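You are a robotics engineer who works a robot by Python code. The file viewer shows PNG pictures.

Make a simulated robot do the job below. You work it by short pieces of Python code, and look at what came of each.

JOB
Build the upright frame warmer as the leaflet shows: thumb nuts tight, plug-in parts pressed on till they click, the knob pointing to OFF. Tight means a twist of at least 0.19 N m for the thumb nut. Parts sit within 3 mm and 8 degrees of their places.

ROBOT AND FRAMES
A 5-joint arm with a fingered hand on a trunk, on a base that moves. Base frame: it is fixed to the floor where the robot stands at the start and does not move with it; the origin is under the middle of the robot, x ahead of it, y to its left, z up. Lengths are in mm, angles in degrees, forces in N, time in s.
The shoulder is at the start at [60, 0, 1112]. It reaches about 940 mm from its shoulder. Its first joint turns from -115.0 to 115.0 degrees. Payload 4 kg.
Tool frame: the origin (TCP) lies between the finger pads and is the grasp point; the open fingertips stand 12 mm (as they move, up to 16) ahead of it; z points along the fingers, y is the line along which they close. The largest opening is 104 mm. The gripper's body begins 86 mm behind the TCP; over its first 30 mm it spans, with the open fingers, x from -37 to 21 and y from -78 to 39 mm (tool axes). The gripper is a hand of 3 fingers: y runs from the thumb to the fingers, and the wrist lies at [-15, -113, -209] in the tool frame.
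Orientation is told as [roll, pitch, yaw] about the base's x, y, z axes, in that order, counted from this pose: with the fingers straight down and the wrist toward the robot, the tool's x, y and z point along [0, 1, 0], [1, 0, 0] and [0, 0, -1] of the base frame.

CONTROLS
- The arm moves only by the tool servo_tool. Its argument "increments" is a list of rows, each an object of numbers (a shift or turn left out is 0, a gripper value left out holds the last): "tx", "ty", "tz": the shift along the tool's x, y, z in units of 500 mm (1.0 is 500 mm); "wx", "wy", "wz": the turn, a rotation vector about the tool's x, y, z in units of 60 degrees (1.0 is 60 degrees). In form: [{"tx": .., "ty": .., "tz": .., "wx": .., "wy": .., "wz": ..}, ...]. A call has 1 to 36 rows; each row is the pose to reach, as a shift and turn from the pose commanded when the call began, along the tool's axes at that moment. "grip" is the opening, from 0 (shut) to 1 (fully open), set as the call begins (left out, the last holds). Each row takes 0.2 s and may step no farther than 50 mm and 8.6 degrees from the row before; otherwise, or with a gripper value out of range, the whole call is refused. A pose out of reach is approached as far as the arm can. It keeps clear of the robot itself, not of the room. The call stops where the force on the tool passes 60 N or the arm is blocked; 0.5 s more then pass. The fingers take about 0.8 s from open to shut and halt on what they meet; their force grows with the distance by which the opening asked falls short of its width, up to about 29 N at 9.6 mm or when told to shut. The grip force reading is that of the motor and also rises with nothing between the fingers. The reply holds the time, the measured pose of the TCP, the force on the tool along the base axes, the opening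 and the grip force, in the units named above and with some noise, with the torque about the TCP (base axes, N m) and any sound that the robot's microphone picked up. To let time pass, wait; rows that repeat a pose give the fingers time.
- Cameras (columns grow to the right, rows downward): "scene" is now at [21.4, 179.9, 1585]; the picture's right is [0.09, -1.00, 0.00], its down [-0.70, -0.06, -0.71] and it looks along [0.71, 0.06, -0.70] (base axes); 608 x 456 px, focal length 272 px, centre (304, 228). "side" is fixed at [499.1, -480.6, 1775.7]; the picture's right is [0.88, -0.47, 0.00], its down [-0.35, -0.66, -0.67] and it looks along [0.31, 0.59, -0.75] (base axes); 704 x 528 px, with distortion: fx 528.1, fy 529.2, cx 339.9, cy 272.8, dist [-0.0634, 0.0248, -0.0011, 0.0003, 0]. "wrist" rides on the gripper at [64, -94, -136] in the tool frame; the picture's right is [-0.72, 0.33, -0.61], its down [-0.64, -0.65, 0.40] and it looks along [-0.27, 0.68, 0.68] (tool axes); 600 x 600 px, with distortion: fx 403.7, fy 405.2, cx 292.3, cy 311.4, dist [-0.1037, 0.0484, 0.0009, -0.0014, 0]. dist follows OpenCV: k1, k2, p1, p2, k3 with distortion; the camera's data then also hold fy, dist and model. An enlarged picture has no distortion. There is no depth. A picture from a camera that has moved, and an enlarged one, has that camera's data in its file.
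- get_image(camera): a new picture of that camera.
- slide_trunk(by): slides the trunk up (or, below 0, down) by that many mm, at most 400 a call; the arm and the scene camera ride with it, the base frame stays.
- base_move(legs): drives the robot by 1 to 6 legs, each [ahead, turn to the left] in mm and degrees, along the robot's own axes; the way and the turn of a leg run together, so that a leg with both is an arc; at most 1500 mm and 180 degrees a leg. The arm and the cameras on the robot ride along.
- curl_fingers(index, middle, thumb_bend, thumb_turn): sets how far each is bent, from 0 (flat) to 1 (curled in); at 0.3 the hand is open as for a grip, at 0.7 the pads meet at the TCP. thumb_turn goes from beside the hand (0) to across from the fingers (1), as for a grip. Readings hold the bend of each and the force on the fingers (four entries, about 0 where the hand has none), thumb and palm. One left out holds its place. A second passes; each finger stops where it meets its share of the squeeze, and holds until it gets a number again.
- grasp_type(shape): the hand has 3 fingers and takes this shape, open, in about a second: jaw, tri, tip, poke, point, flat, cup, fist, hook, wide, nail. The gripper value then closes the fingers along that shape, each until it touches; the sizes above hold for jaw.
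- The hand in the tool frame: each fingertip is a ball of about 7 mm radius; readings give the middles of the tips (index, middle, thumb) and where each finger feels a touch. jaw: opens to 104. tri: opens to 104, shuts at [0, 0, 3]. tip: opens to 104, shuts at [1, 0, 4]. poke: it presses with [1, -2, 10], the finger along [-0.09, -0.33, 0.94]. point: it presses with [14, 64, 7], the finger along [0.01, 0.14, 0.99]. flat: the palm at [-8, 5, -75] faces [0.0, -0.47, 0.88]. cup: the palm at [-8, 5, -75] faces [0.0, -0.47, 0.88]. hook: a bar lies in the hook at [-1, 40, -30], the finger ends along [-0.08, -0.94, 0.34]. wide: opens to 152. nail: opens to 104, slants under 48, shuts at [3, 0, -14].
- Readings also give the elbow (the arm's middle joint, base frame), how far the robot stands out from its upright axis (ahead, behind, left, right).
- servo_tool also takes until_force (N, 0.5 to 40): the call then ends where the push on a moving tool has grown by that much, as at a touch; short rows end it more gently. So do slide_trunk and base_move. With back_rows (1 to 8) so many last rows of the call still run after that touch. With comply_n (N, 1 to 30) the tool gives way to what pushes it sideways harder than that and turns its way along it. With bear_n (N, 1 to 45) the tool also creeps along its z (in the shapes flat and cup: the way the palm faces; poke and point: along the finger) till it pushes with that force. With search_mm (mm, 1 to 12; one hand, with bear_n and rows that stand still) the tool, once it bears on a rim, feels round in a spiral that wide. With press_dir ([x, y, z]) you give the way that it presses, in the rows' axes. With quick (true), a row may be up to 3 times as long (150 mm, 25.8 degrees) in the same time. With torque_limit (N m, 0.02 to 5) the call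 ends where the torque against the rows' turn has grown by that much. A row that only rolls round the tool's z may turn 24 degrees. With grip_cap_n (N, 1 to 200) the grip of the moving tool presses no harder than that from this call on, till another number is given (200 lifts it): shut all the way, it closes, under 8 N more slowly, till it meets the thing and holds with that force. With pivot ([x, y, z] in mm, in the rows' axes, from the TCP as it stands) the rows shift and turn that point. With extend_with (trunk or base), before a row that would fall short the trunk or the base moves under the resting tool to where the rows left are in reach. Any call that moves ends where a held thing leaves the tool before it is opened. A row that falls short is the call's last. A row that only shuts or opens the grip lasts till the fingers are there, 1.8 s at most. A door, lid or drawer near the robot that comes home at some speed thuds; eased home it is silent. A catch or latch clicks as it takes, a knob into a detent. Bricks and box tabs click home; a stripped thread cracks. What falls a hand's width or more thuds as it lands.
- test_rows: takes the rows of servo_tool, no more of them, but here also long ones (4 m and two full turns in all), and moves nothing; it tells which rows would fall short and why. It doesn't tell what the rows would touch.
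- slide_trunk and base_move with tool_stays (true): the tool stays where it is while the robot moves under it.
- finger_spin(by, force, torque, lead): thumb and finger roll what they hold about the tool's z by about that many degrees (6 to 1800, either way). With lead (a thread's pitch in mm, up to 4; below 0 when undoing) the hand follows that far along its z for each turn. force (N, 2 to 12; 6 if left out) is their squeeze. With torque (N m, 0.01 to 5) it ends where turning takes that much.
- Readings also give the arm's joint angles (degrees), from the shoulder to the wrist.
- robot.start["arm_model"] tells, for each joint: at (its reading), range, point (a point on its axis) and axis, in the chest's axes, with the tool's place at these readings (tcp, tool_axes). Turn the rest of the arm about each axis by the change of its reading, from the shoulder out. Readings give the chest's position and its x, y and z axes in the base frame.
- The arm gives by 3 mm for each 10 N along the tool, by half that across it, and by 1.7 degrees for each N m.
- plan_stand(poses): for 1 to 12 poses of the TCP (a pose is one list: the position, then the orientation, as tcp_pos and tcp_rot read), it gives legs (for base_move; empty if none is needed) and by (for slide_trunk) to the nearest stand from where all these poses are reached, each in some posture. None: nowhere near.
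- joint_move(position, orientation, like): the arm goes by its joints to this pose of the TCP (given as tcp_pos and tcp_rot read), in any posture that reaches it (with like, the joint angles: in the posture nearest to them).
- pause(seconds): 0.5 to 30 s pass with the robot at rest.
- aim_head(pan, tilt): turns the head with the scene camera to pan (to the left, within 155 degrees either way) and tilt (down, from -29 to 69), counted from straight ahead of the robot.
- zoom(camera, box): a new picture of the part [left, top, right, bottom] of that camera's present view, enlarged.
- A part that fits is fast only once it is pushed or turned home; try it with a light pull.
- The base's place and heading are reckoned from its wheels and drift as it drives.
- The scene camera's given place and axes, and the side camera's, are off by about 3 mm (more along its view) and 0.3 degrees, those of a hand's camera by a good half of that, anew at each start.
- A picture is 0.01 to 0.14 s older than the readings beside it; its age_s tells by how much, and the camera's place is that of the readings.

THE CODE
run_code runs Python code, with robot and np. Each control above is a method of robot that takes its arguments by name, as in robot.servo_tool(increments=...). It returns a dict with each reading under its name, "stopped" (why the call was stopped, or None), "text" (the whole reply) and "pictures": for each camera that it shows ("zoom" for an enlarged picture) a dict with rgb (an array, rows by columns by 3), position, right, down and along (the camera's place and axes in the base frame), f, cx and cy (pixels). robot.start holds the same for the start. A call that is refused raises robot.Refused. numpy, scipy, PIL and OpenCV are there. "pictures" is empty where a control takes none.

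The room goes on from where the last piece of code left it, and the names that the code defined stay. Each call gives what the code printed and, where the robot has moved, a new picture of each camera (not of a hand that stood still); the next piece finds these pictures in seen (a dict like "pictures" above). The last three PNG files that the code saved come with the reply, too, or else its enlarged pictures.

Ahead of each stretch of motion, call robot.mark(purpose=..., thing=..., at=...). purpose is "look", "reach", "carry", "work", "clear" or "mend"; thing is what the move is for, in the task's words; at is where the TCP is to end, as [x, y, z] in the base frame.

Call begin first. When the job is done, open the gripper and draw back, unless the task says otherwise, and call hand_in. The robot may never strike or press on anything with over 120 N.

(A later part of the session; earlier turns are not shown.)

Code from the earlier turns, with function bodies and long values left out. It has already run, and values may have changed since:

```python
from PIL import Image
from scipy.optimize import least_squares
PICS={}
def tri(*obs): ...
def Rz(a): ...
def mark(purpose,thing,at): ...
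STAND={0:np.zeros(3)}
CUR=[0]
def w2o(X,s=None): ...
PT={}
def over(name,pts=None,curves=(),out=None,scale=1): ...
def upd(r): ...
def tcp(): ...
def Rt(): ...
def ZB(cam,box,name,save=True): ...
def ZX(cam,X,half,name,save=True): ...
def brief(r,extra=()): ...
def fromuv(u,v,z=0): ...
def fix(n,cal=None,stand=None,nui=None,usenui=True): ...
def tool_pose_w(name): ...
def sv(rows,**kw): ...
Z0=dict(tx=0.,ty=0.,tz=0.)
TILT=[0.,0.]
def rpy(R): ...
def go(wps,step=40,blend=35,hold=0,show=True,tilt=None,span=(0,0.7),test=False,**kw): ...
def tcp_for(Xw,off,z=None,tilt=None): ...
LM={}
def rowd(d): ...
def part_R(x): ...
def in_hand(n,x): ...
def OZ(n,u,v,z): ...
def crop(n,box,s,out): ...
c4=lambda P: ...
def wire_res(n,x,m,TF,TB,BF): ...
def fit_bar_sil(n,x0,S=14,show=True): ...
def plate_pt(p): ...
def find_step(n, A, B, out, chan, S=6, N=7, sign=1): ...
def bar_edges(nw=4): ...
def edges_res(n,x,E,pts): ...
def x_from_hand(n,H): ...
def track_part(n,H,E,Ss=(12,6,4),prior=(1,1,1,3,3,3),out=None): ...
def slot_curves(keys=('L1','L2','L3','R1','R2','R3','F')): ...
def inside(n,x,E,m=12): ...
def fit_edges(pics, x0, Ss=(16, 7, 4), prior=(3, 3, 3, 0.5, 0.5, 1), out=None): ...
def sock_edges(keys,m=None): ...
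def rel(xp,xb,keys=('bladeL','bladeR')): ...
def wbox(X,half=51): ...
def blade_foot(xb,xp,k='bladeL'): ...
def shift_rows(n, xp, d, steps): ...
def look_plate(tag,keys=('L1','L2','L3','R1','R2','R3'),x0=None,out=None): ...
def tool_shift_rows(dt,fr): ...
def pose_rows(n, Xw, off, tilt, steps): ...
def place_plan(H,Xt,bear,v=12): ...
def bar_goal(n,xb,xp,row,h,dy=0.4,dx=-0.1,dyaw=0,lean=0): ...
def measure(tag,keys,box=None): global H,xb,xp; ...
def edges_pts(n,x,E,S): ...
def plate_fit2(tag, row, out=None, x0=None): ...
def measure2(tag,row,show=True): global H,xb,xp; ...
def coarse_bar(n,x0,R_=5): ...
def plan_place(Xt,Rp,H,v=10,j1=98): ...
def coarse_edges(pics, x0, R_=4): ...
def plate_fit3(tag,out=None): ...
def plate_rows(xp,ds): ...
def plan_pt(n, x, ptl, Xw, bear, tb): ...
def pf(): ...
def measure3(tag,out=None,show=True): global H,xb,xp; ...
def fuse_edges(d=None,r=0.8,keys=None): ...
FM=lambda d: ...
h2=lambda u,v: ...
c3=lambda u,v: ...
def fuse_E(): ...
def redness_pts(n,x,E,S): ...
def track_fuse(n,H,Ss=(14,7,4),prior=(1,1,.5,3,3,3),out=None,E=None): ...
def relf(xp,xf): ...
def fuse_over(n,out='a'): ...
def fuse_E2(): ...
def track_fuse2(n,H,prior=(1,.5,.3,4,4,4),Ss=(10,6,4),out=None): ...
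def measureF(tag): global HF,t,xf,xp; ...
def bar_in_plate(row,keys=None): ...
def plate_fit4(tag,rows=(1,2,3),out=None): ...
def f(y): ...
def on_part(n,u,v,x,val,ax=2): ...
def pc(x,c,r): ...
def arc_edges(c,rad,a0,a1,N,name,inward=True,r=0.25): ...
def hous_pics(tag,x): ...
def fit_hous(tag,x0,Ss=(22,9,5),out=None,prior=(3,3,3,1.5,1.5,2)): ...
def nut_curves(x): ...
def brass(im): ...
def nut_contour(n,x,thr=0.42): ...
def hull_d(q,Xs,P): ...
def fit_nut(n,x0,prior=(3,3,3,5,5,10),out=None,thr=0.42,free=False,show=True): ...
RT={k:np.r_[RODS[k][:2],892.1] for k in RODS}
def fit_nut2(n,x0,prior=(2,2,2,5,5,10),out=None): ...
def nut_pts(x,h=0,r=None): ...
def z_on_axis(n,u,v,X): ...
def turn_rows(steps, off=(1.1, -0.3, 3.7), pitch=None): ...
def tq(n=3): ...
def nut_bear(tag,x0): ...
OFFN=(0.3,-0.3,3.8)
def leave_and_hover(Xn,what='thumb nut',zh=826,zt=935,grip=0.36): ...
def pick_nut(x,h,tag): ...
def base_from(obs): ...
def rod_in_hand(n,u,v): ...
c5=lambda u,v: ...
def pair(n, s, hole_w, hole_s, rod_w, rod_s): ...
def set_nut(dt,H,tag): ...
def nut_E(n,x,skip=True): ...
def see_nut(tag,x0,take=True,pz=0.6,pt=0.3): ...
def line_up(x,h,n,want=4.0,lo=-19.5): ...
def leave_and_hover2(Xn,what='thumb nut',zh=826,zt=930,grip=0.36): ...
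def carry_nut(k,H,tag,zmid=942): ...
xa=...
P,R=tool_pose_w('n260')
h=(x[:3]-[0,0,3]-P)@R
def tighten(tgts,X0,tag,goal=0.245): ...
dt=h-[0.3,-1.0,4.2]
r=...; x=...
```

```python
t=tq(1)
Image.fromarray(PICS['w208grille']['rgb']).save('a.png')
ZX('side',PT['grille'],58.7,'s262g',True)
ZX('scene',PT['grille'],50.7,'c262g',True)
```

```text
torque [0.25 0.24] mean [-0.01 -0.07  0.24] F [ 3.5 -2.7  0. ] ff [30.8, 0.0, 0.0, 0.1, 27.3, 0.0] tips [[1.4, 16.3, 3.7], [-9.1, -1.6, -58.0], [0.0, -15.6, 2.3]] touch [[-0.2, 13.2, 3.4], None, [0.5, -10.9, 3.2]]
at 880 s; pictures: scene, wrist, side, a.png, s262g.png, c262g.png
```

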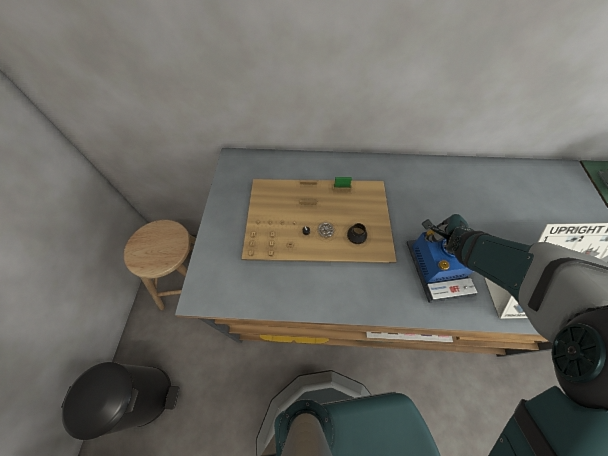

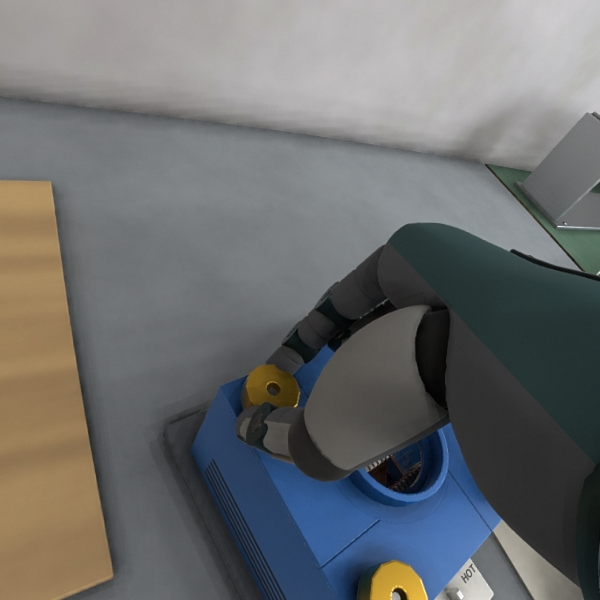

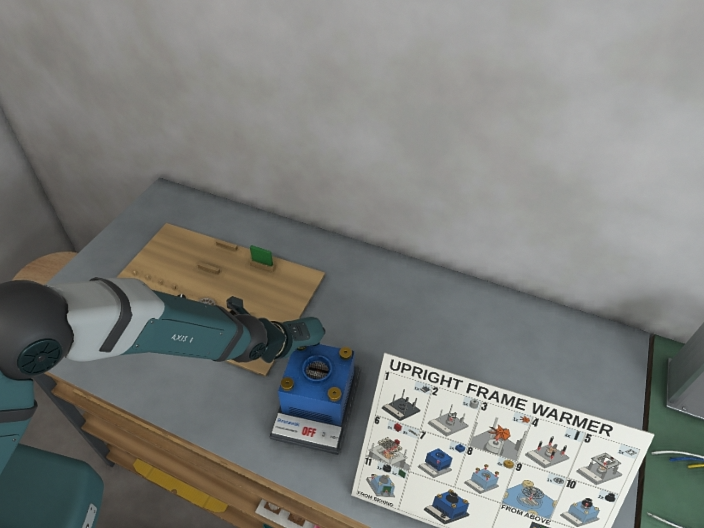

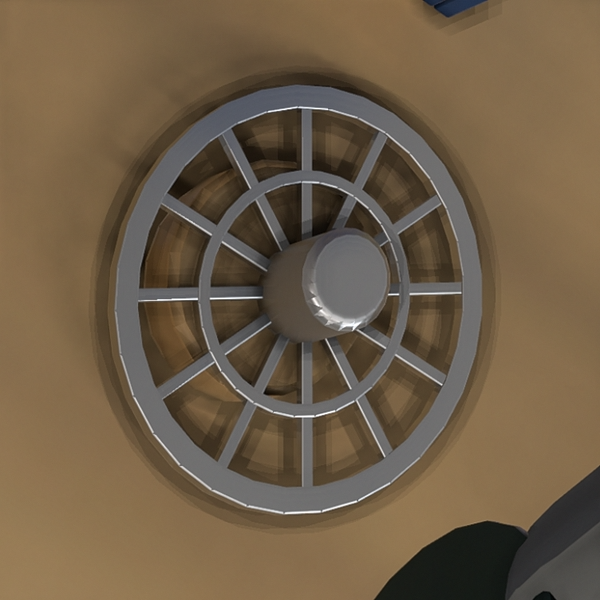

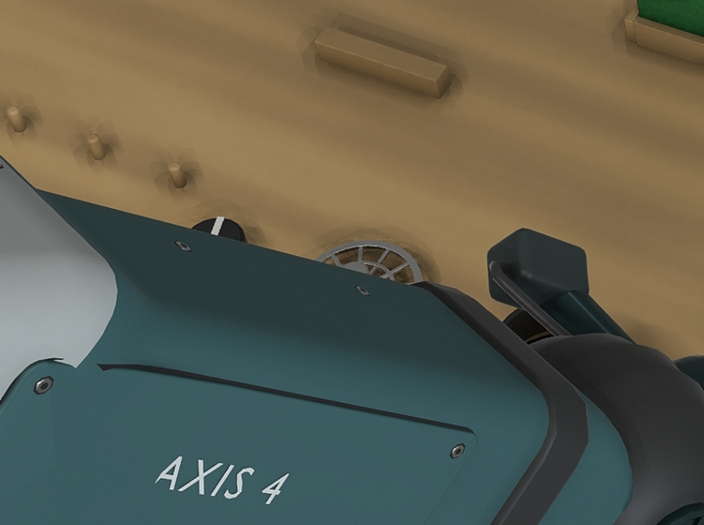

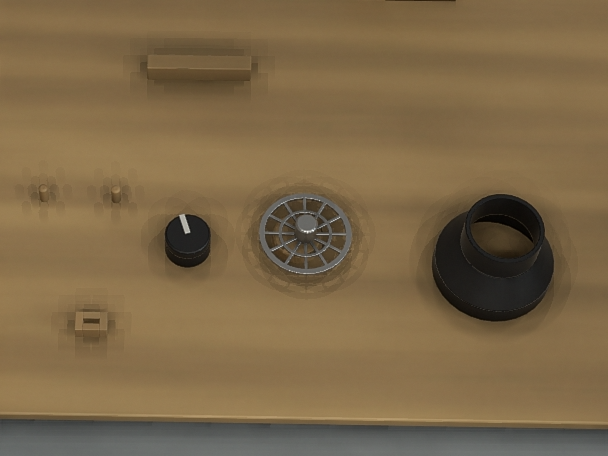

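```python
Xk,e=tri((fix('w208grille'),351,277),(fix('c262g'),306.5,222)); print('knob top',Xk,e)
Xd,e=tri((fix('w208grille'),307,291),(fix('c262g'),306,233)); print('disc',Xd,e)
n='w208grille'
print('top z on axis',z_on_axis(n,307,291,OZ(n,351,277,805.5)))
for zt in (805.5,):
    K=OZ(n,351,277,zt); zd=z_on_axis(n,307,291,K)[0]
    print('disc r',[np.linalg.norm((OZ(n,*p,zd)-K)[:2]).round(1) for p in [(119,300),(482,290),(307,85),(307,511)]],'inner',[np.linalg.norm((OZ(n,*p,zd)-K)[:2]).round(1) for p in [(140,295),(463,288),(307,108),(307,487)]])
    print('knob r',[np.linalg.norm((OZ(n,*p,zt-1)-K)[:2]).round(1) for p in [(350,228),(342,331),(391,277)]],[np.linalg.norm((OZ(n,*p,zd)-K)[:2]).round(1) for p in [(263,292),(307,342)]])
Image.fromarray(PICS['w208col']['rgb']).save('a.png'); Image.fromarray(PICS['w255noz']['rgb']).save('b.png')
over('s255',curves=[pc(np.r_[(RT['FL']+RT['BR'])[:2]/2,z,0,0,0],(0,0,0),r_) for z,r_ in ((890.7,29),(890.7,25.7),(880.7,22),(880.7,25.7))],out='o')
```

```text
knob top [584.97 353.08 803.92] [0.33 0.33]
disc [585.72 352.91 791.  ] [0.31 0.31]
top z on axis (np.float64(794.05), np.float64(0.08))
disc r [np.float64(24.5), np.float64(25.3), np.float64(25.1), np.float64(25.0)] inner [np.float64(21.9), np.float64(22.5), np.float64(22.2), np.float64(22.3)]
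knob r [np.float64(5.8), np.float64(6.0), np.float64(6.0)] [np.float64(6.0), np.float64(6.0)]
at 880 s; pictures: a.png, b.png, o.png
```

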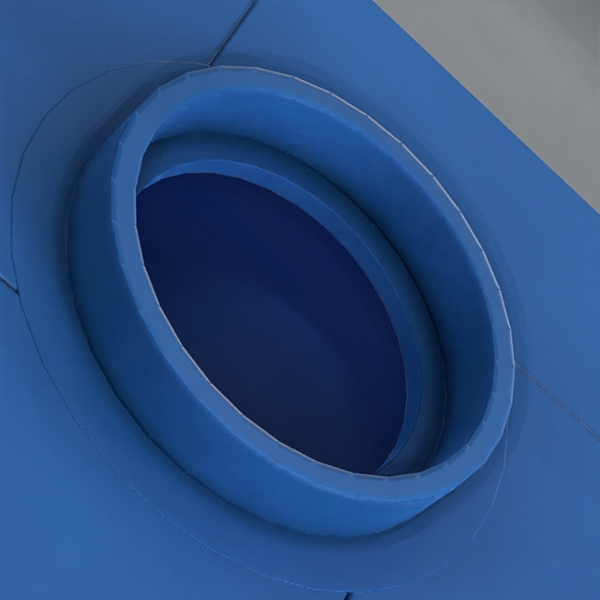

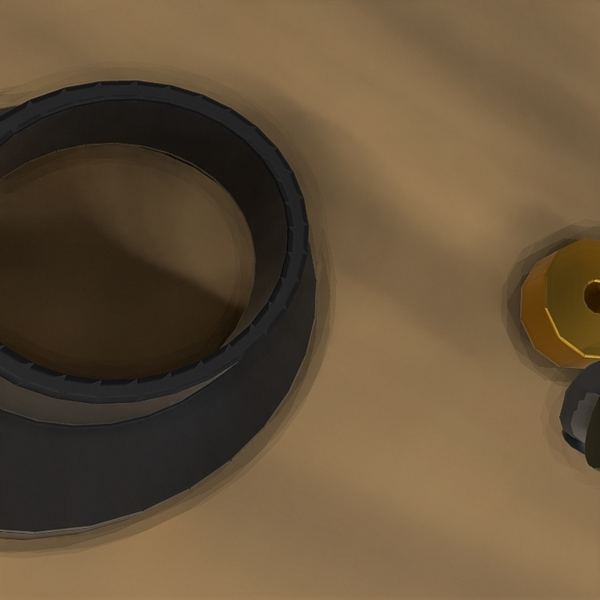

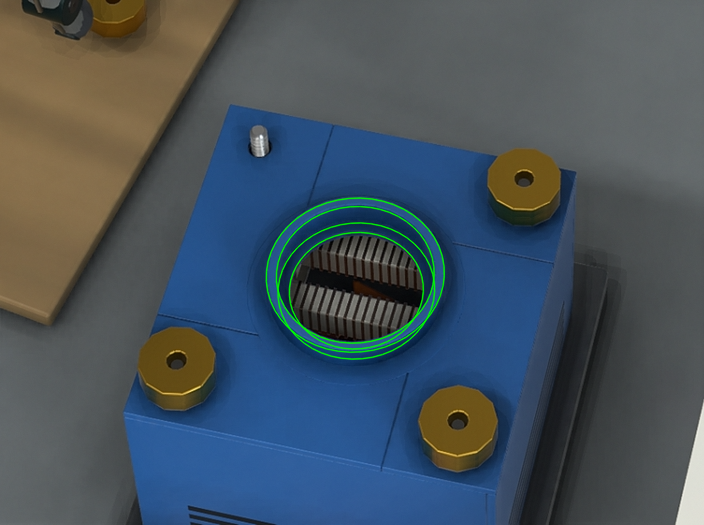

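```python
GK=np.array([584.2,353.0,805.0])
P0=tcp(); mark('clear','thumb nut',P0+[0,0,30])
r=sv([Z0],grip=0.33)
P=tcp_for(GK,[0.8,-0.8,0],z=832,tilt=[0,0]); mark('reach','grille',[P[0],P[1],806.6])
M1=P0+(P-P0)*0.15; M1[2]=928; M2=P0+(P-P0)*0.8; M2[2]=900
r=go([P0+[0,0,26],M1,M2,P+[0,0,30],P],step=38,blend=35,tilt=[0,0],span=(0.08,0.6),hold=1)
ZB('wrist',[175,335,315,475],'g263',True)
GRc=lambda x:[pc(x,(0,0,0),5),pc(x,(0,0,-11.5),25),pc(x,(0,0,-11.5),22.2),pc(x,(0,0,-11.5),6)]
over('g263',curves=GRc(np.r_[GK,0,0,0]),out='o')
```

```text
t=881.3 P=[730.62   5.22 895.89] (read [730.2, 5.3, 896.4]) rot=[18.9, -0.2, -12.7] F=[-0.1, -0.8, -0.5] T=[-0.03, -0.01, -0.03] w=37.5 g=0.1 ff=[0.0, 0.1, 0.0, 0.1, 0.0, 0.0] tips=[[1.3, 25.5, 4.0], [-8.9, -4.3, -47.7], [0.8, -26.3, 3.1]] stopped=None
   >> mean force: [0.45, -1.56, 0.42]
t=884.6 P=[640.94 283.07 833.86] (read [643.3, 283.6, 833.8]) rot=[0.3, -0.5, 37.4] F=[1.0, 0.2, -0.3] T=[-0.04, -0.01, -0.01] w=36.0 g=0.1 ff=[0.1, 0.1, 0.1, 0.0, 0.0, 0.1] tips=[[1.3, 25.5, 4.0], [-8.9, -4.6, -46.6], [0.8, -26.3, 3.1]] stopped=None
   err [ 3.31 -1.27  1.86]
at 885 s; pictures: scene, wrist, side, g263.png, o.png
```

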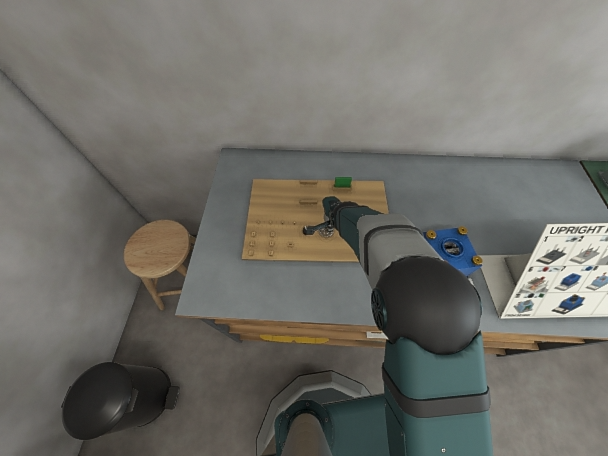

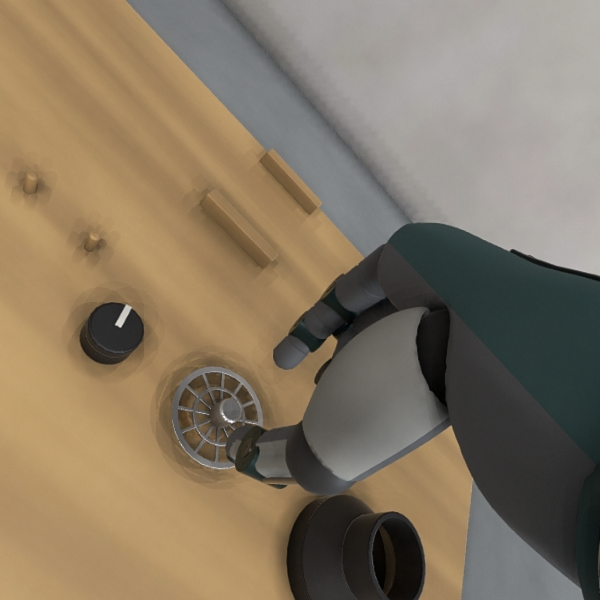

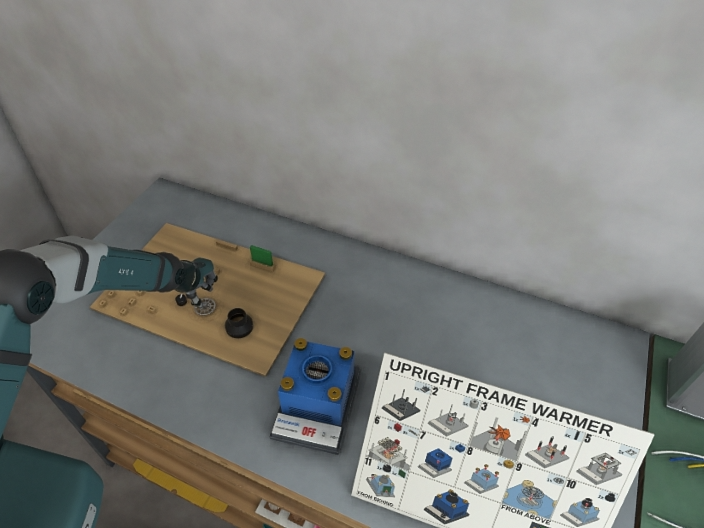

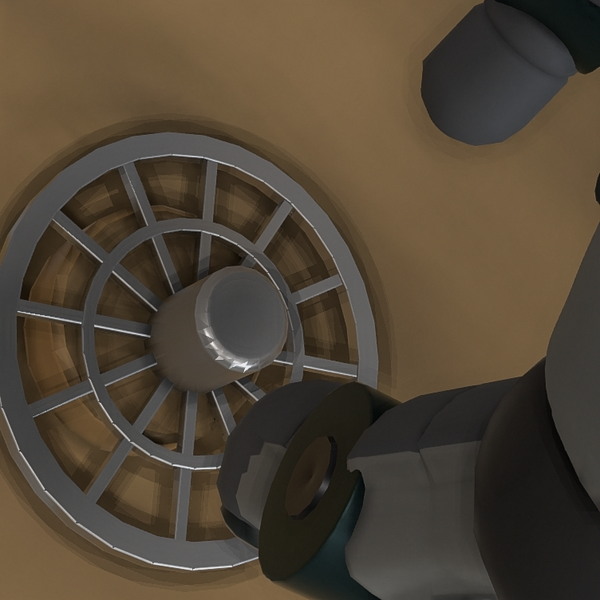

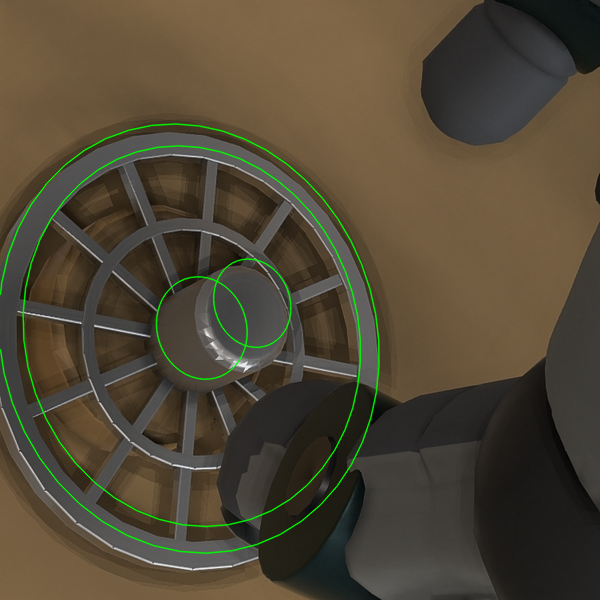

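```python
GR,GH,GT=25.0,11.5,2.0
def circ_res(n,x,c,r,pts):
    R=part_R(x); return np.array([np.linalg.norm(on_part(n,u,v,x,c)[:2])-r for u,v in pts])
def fit_grille(n,x0,top,rim,inner=(),cen=None,low=(),prior=(3,3,3,.2,.2)):
    def res(y):
        x=np.r_[y,0]; r=[circ_res(n,x,-GH,GR,rim)/0.1]
        if len(inner): r.append(circ_res(n,x,-GH,22.25,inner)/0.12)
        if len(low): r.append(circ_res(n,x,-GH-GT,GR,low)/0.15)
        if top is not None: r.append(on_part(n,*top,x,0)[:2]/0.2)
        if cen is not None: r.append(on_part(n,*cen,x,-GH)[:2]/0.2)
        return np.r_[np.concatenate(r),(y-x0[:5])/np.array(prior)]
    s=least_squares(res,x0[:5],loss='soft_l1'); x=np.r_[s.x,0]; print(x.round(2),(s.fun[:-5]).round(1)); print('in hand',in_hand(n,x)[0].round(2)); return x
xg=fit_grille('g263',np.r_[GK,0,0,0],(246,311),[(160,132),(229,145),(295,187),(346,251),(376,330),(61,165),(11,233)],inner=[(160,155),(291,204),(341,277),(50,213),(18,298),(180,541),(85,496)],cen=(197,339),low=[(180,570),(60,512)])
over('g263',curves=GRc(xg),out='o')
ZB('wrist',[60,275,170,385],'w263knob',True)
```

```text
[582.17 351.8  806.51  -0.03  -0.51   0.  ] [ 0.5 -2.  -4.  -1.8  4.4  4.5  0.2 -0.6  0.7  1.2  1.7 -2.1  0.8  0.2 -0.4 -3.6 -1.1 -0.2  0.5  0.3]
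in hand [ 4.22 -5.22 27.33]
at 885 s; pictures: o.png, w263knob.png
```

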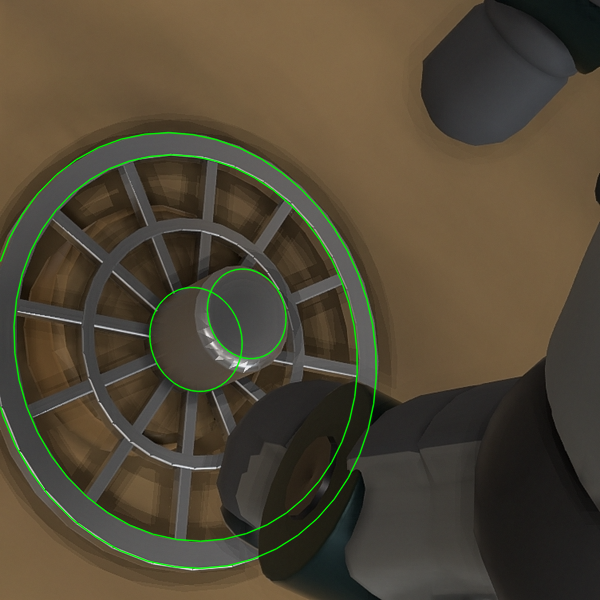

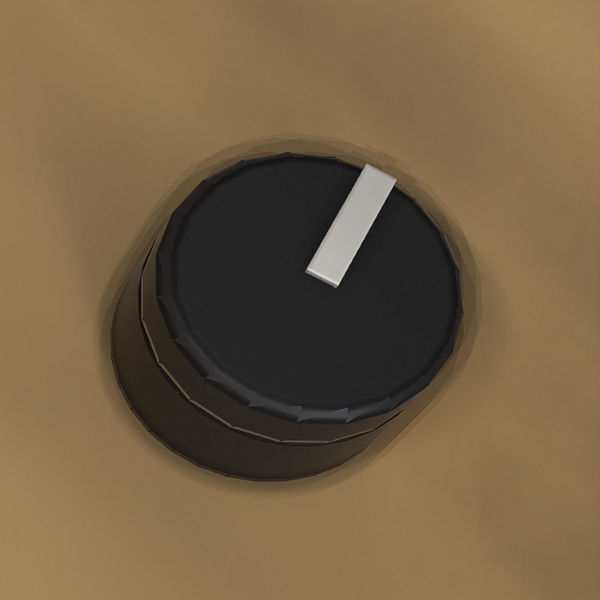

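```python
d=Rt()@np.array([3.3,-3.8,0]); d[2]=0
r=sv([rowd(d*a+[0,0,-z]) for a,z in ((0.6,6),(1,14),(1,20),(1,23),(1,24.5),(1,25.5),(1,26.5),(1,27.3))],grip=0.21,until_force=2)
ZB('wrist',[180,320,330,470],'g264',True)
```

```text
t=886.7 P=[637.72 284.07 809.68] (read [636.8, 283.1, 809.1]) rot=[0.2, -0.4, 37.9] F=[-0.4, 0.0, 1.3] T=[-0.02, 0.04, 0.04] w=21.1 g=0.0 ff=[0.5, 0.0, 0.0, 0.0, 0.9, 0.1] tips=[[0.1, 18.1, 4.8], [-8.9, -4.6, -46.6], [0.0, -19.2, 3.1]] stopped=stopped in row 7: the force on the tool changed by as much as was asked; the commanded pose now lies on the row's line, as far along as the tool got
   >> touch: [[2.6, 20.5, 12.0], -, [3.9, -21.9, 11.3]]
   >> stopped in row 7: the force on the tool changed by as much as was asked; the commanded pose now lies on the row's line, as far along as the tool got
at 887 s; pictures: scene, wrist, side, g264.png
```

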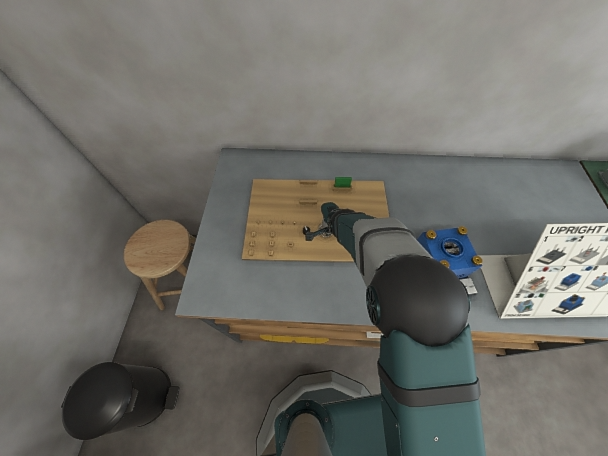

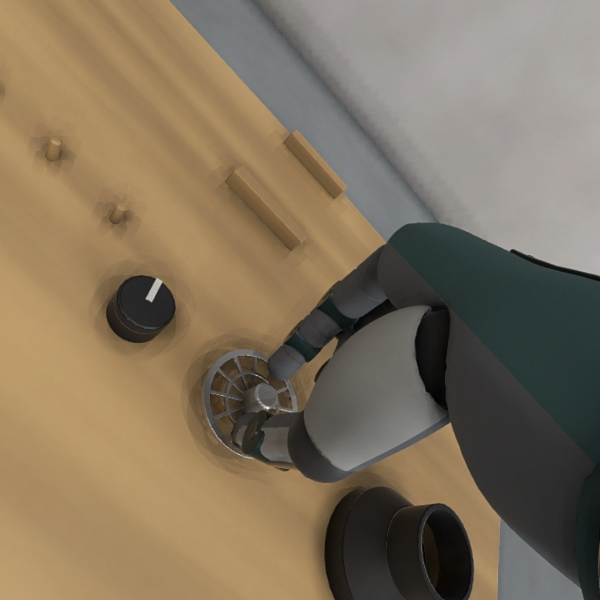

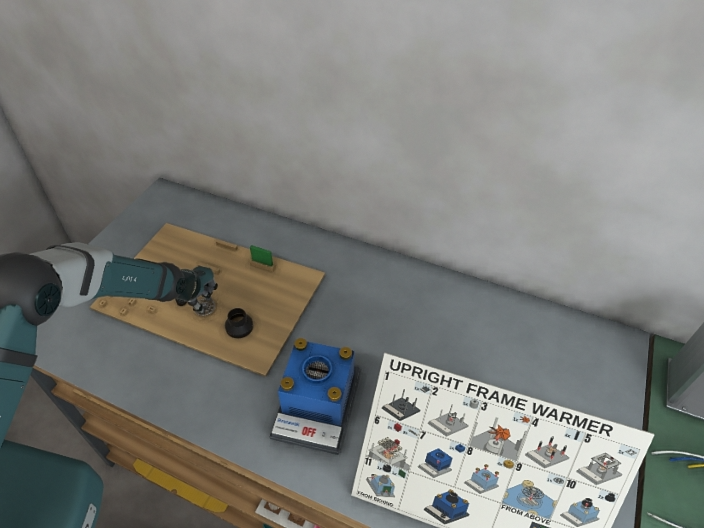

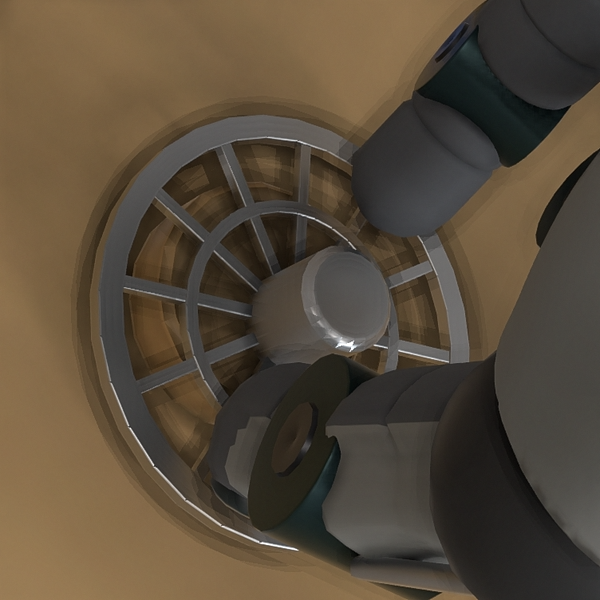

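```python
xg=fit_grille('g264',xg,(351,295),[(262,116),(190,131),(131,181),(327,129),(452,268),(469,340)],inner=[(215,147),(152,195),(124,280),(310,144),(430,263),(450,350)],low=[(105,381),(150,468),(240,537)])
over('g264',curves=GRc(xg),out='o')
hg=in_hand('g264',xg)[0]; d=Rt()@np.r_[hg[:2]-[0.6,-1.0],0]; d[2]=0.7; print(d)
if np.abs(d).max()<2.5:
    r=sv([rowd(d)]*5,grip=0,grip_cap_n=8)
    ZB('wrist',[180,320,330,470],'g265',True)
```

```text
[583.21 352.36 806.5    0.14  -0.57   0.  ] [-1.8 -0.1  2.9  1.2  1.3  2.2 -1.7  1.4  0.3 -0.2 -2.1 -1.1 -1.5 -0.9 -0.2  2.1 -3.4]
in hand [ 1.29 -1.88  3.17]
[-1.12  0.01  0.7 ]
t=888.2 P=[635.79 282.61 809.98] (read [634.7, 282.8, 810.1]) rot=[0.2, -0.4, 37.9] F=[0.2, 0.2, 0.3] T=[0.04, 0.0, -0.01] w=7.5 g=3.4 ff=[6.6, 0.0, 0.0, 0.0, 7.0, 0.0] tips=[[1.1, 10.2, 3.5], [-9.0, -4.7, -52.4], [0.3, -10.7, 2.8]] stopped=None
   >> mean force: [0.06, -0.29, 0.99]
   >> touch: [[2.9, 5.8, 4.5], -, [1.6, -7.5, 4.4]]
at 888 s; pictures: scene, wrist, side, o.png, g265.png
```

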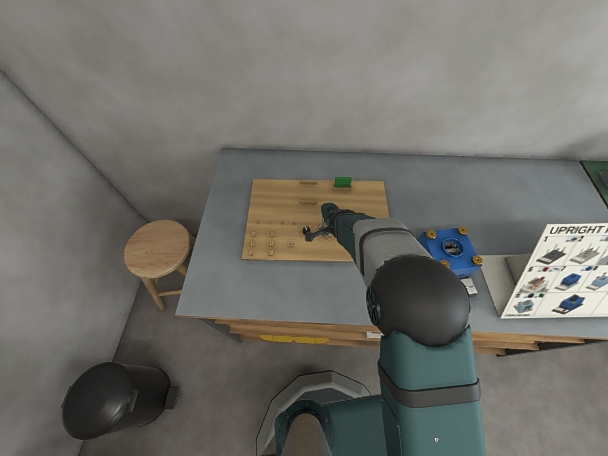

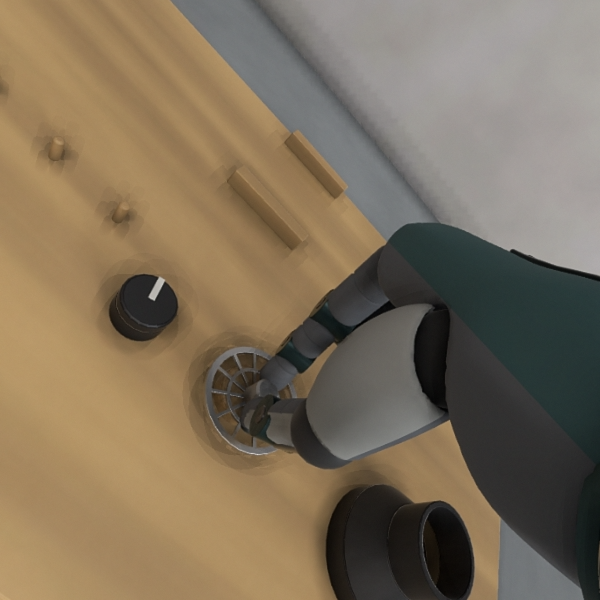

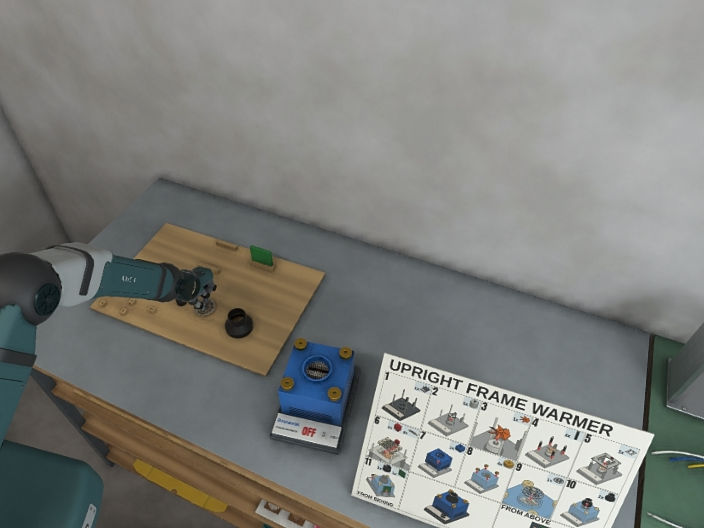

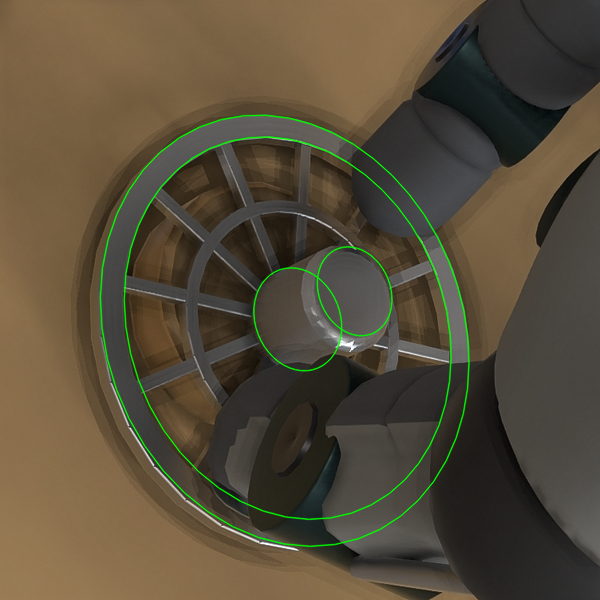

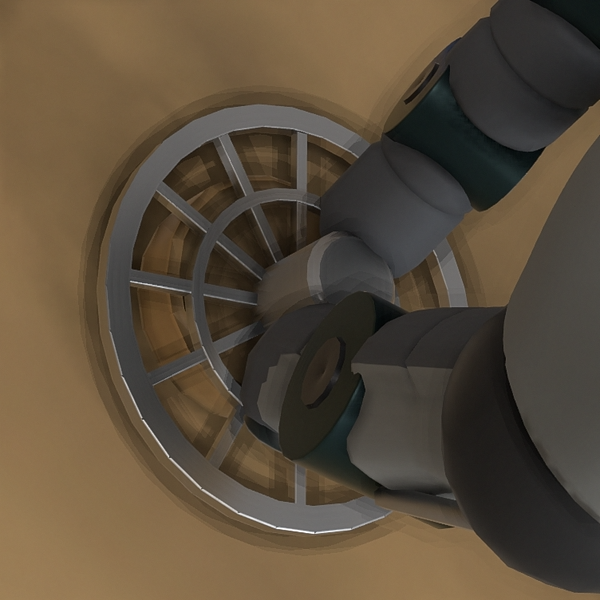

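```python
LM.pop('grille',None)
CC=np.r_[(RT['FL']+RT['BR'])[:2]/2,880.7]
mark('carry','grille',w2o(CC)+[0,0,17])
r=sv([Z0,rowd([0,0,2]),rowd([0,0,5]),rowd([0,0,8]),rowd([0,0,8])])
ZB('wrist',[180,320,330,470],'g266',True)
```

```text
t=889.4 P=[635.6  283.88 816.09] (read [634.7, 283.6, 817.8]) rot=[0.2, -0.4, 37.9] F=[-0.1, 0.4, -0.8] T=[-0.02, 0.0, 0.0] w=7.8 g=3.7 ff=[4.0, 0.1, 0.0, 0.0, 3.9, 0.0] tips=[[1.1, 10.2, 3.5], [-9.3, -3.2, -54.8], [0.9, -12.9, 2.6]] stopped=None
   >> touch: [[1.1, 6.2, 3.7], -, [0.7, -5.4, 3.1]]
at 889 s; pictures: scene, wrist, side, g266.png
```

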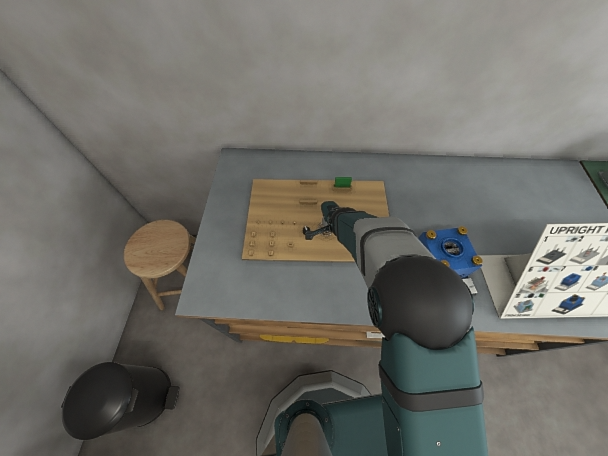

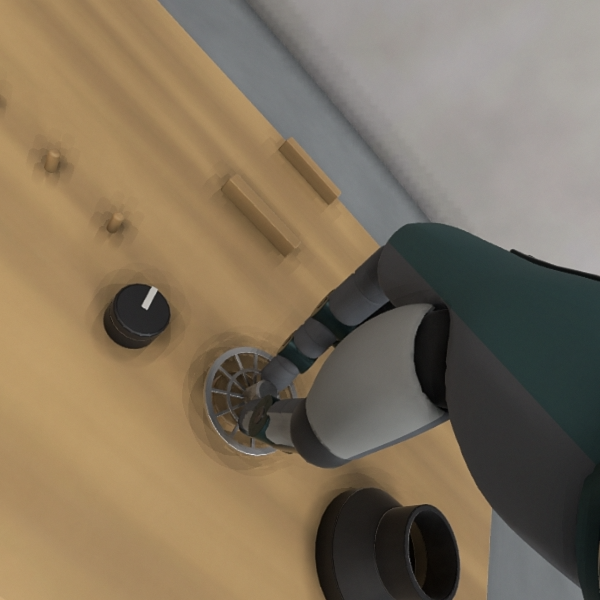

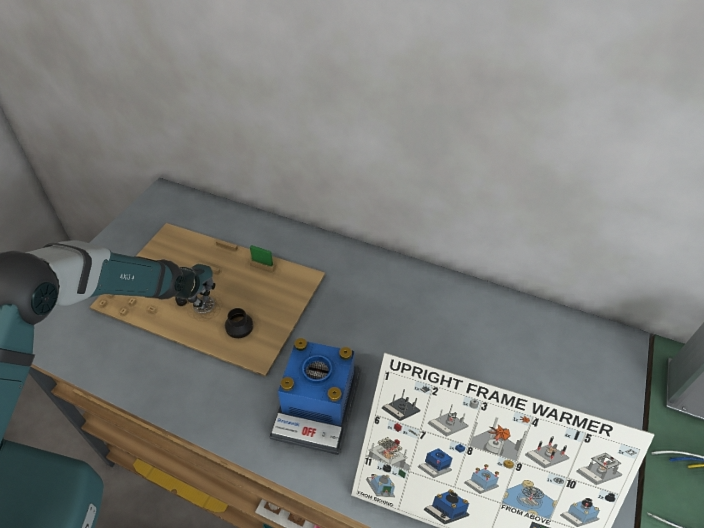

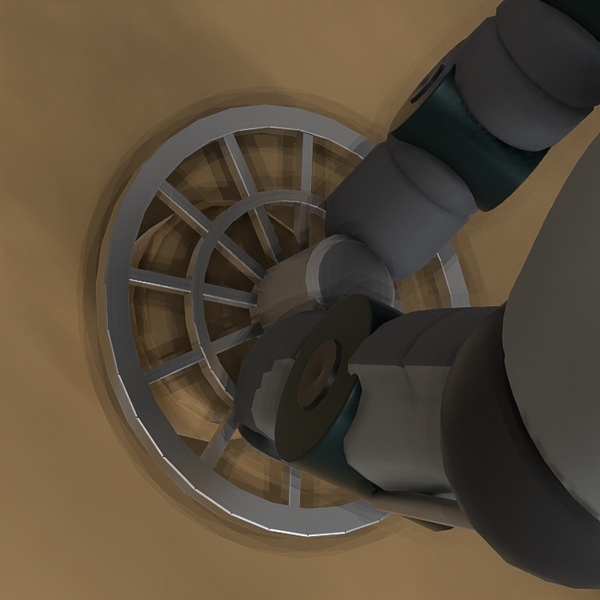

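```python
xg=fit_grille('g266',xg+[0,0,7.5,0,0,0],None,[(262,105),(192,120),(135,169),(330,119),(455,262),(469,302)],inner=[(218,135),(155,183),(129,275),(312,134),(440,262),(295,506),(197,467)],low=[(109,371),(175,481),(308,536),(350,532)],prior=(1,1,1,3,3))
HG=in_hand('g266',xg)
P=tcp_for(CC,HG[0]*[1,1,0],z=917); P0=tcp()
M1=P0+(P-P0)*0.2; M1[2]=895; M2=P0+(P-P0)*0.65; M2[2]=935
r=go([P0+[0,0,35],M1,M2,P+[0,0,12],P],step=32,blend=35,hold=1)
ZB('wrist',[160,320,330,490],'g267',True)
ZX('side',CC+[0,0,15],58.7,'s267',True)
```

```text
[581.07 353.07 814.17   0.36  -1.24   0.  ] [-0.8  0.3  1.6  1.4 -3.3  0.8 -0.7  1.2 -2.6 -0.6  0.5 -0.   8.4 -1.8  0.1 -1.2  0.4]
in hand [ 2.15 -1.12  1.91]
t=892.6 P=[729.66 -62.45 917.86] (read [731.7, -62.5, 917.9]) rot=[0.0, 0.2, 5.8] F=[-0.4, 0.2, 0.0] T=[0.01, -0.03, 0.03] w=8.3 g=3.5 ff=[4.7, 0.0, 0.0, 0.0, 3.8, 0.0] tips=[[1.0, 10.5, 4.0], [-8.3, -3.1, -53.7], [0.9, -12.9, 2.6]] stopped=None
   >> touch: [[2.5, 6.4, 5.2], -, [0.9, -6.7, 3.7]]
   err [-0.25 -0.36  0.86]
at 893 s; pictures: scene, wrist, side, g267.png, s267.png
```

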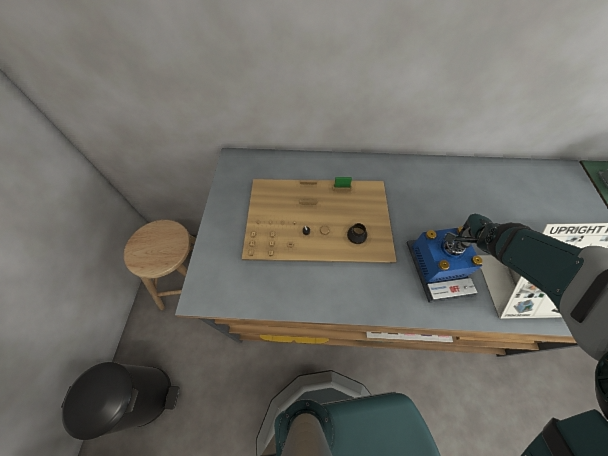

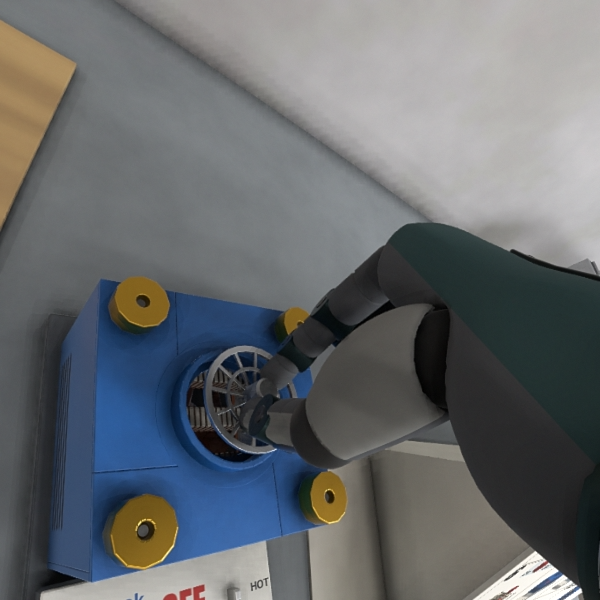

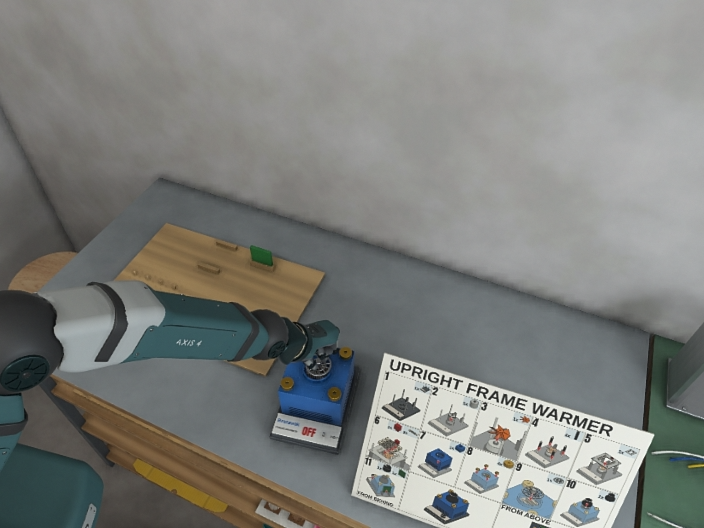

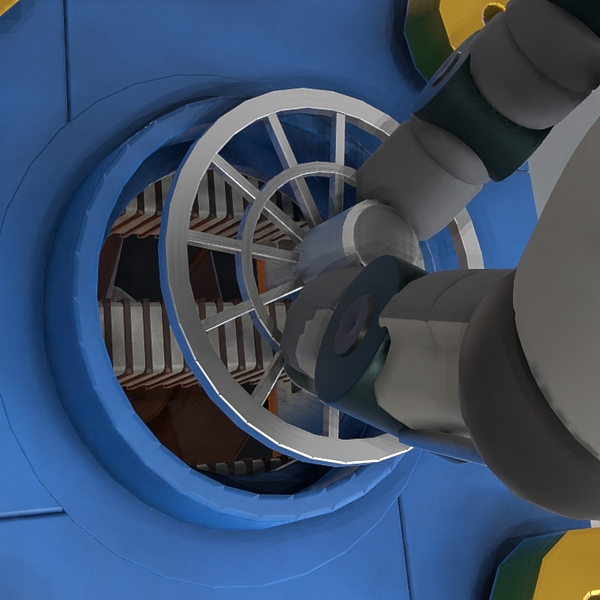

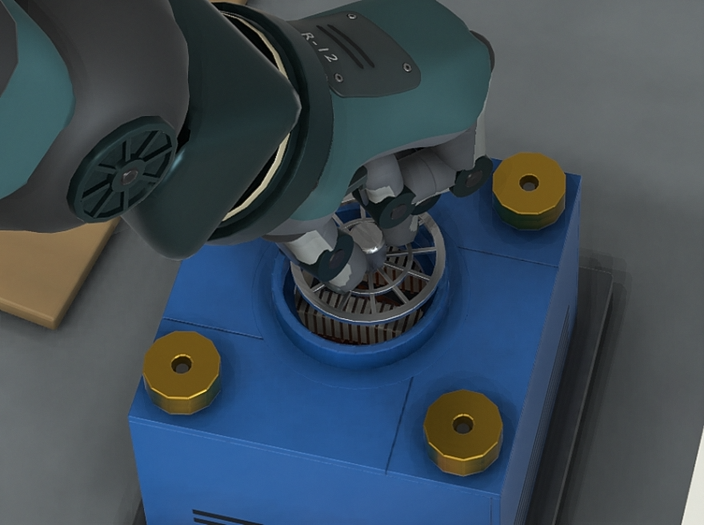

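```python
def fit_circle(n,pts,z,r=None,c0=None):
    P=np.array([OZ(n,*p,z) for p in pts])[:,:2]; c0=P.mean(0) if c0 is None else np.array(c0)[:2]
    s=least_squares(lambda y:np.linalg.norm(P-y[:2],axis=1)-(y[2] if r is None else r),np.r_[c0,25]); print('centre',s.x.round(2),'res',s.fun.round(2)); return s.x
ci=fit_circle('g267',[(98,290),(100,255),(112,212),(104,332),(118,380),(142,422),(180,458),(225,484),(262,493),(298,491)],890.7,c0=CC)
ci2=fit_circle('g267',[(98,290),(100,255),(112,212),(104,332),(118,380),(142,422),(180,458),(225,484),(262,493),(298,491)],890.7,r=25.8,c0=CC)
xg=fit_grille('g267',x_from_hand('g267',HG),None,[(303,89),(243,104),(193,148),(360,100),(472,225),(484,266)],inner=[(265,115),(212,162),(188,232),(335,112),(453,220),(330,437),(252,400)],low=[(162,280),(200,390),(260,441),(345,466)],prior=(1,1,1,3,3))
print(CC)
over('g267',curves=GRc(xg)+[pc(np.r_[ci2[:2],890.7,0,0,0],(0,0,0),r_) for r_ in (25.8,29)],out='o')
over('s267',curves=GRc(xg)[:2]+[pc(np.r_[ci2[:2],890.7,0,0,0],(0,0,0),r_) for r_ in (29,)],out='o2',scale=2)
Image.open('o2.png').crop((480,330,1000,780)).save('o2.png')
```

```text
centre [713.83  21.61  25.53] res [-0.02  0.05  0.04 -0.2   0.03  0.15 -0.07  0.03  0.06 -0.07]
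centre [714.15  21.56  25.  ] res [-0.02  0.   -0.06 -0.17  0.08  0.21 -0.03  0.03  0.02 -0.17]
[716.59  20.76 914.8   -0.79  -0.85   0.  ] [-0.2 -0.7  1.7  1.6 -0.4  1.3  0.7 -1.4 -0.5 -1.6 -3.  -1.9  1.1 -1.3  3.3 -0.5 -0.4]
in hand [1.59 0.   3.06]
[715.59  21.47 880.7 ]
at 893 s; pictures: o.png, o2.png
```

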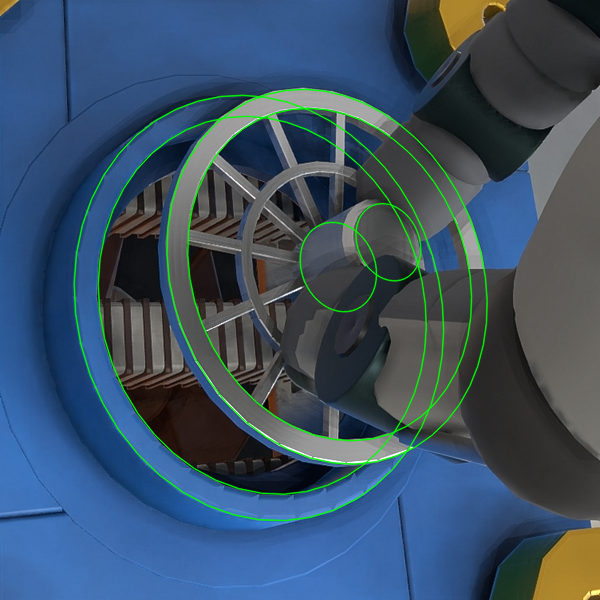

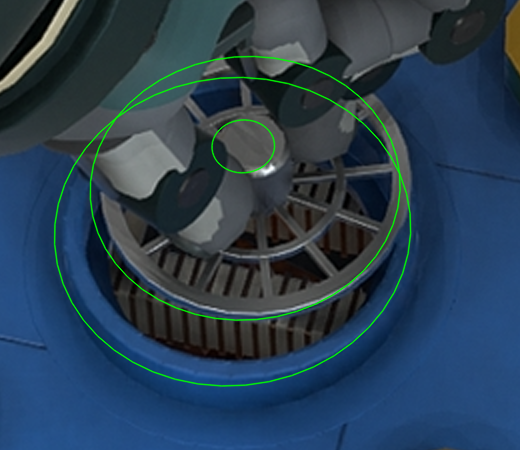

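```python
d=Rz(STAND[CUR[0]][2]).T@np.array([-1.9,0.55,0])
r=sv([rowd(d*0.7+[0,0,-3]),rowd(d+[0,0,-7]),rowd(d+[0,0,-9.7])],until_force=2)
ZB('wrist',[160,320,330,490],'g268',True)
ZX('side',CC+[0,0,15],58.7,'s268',False); crop('s268',(262,170,462,370),4,'c')
```

```text
t=893.5 P=[727.98 -63.14 910.87] (read [727.8, -62.6, 909.5]) rot=[-0.1, 0.1, 5.9] F=[0.1, -0.1, -1.1] T=[0.02, 0.02, 0.04] w=8.3 g=3.2 ff=[4.4, 0.0, 0.1, 0.0, 3.7, 0.0] tips=[[1.0, 10.5, 4.0], [-8.3, -3.1, -53.7], [0.9, -12.9, 2.6]] stopped=None
   >> touch: [[1.9, 7.2, 5.1], -, [1.0, -6.2, 3.8]]
at 894 s; pictures: scene, wrist, side, g268.png, c.png
```

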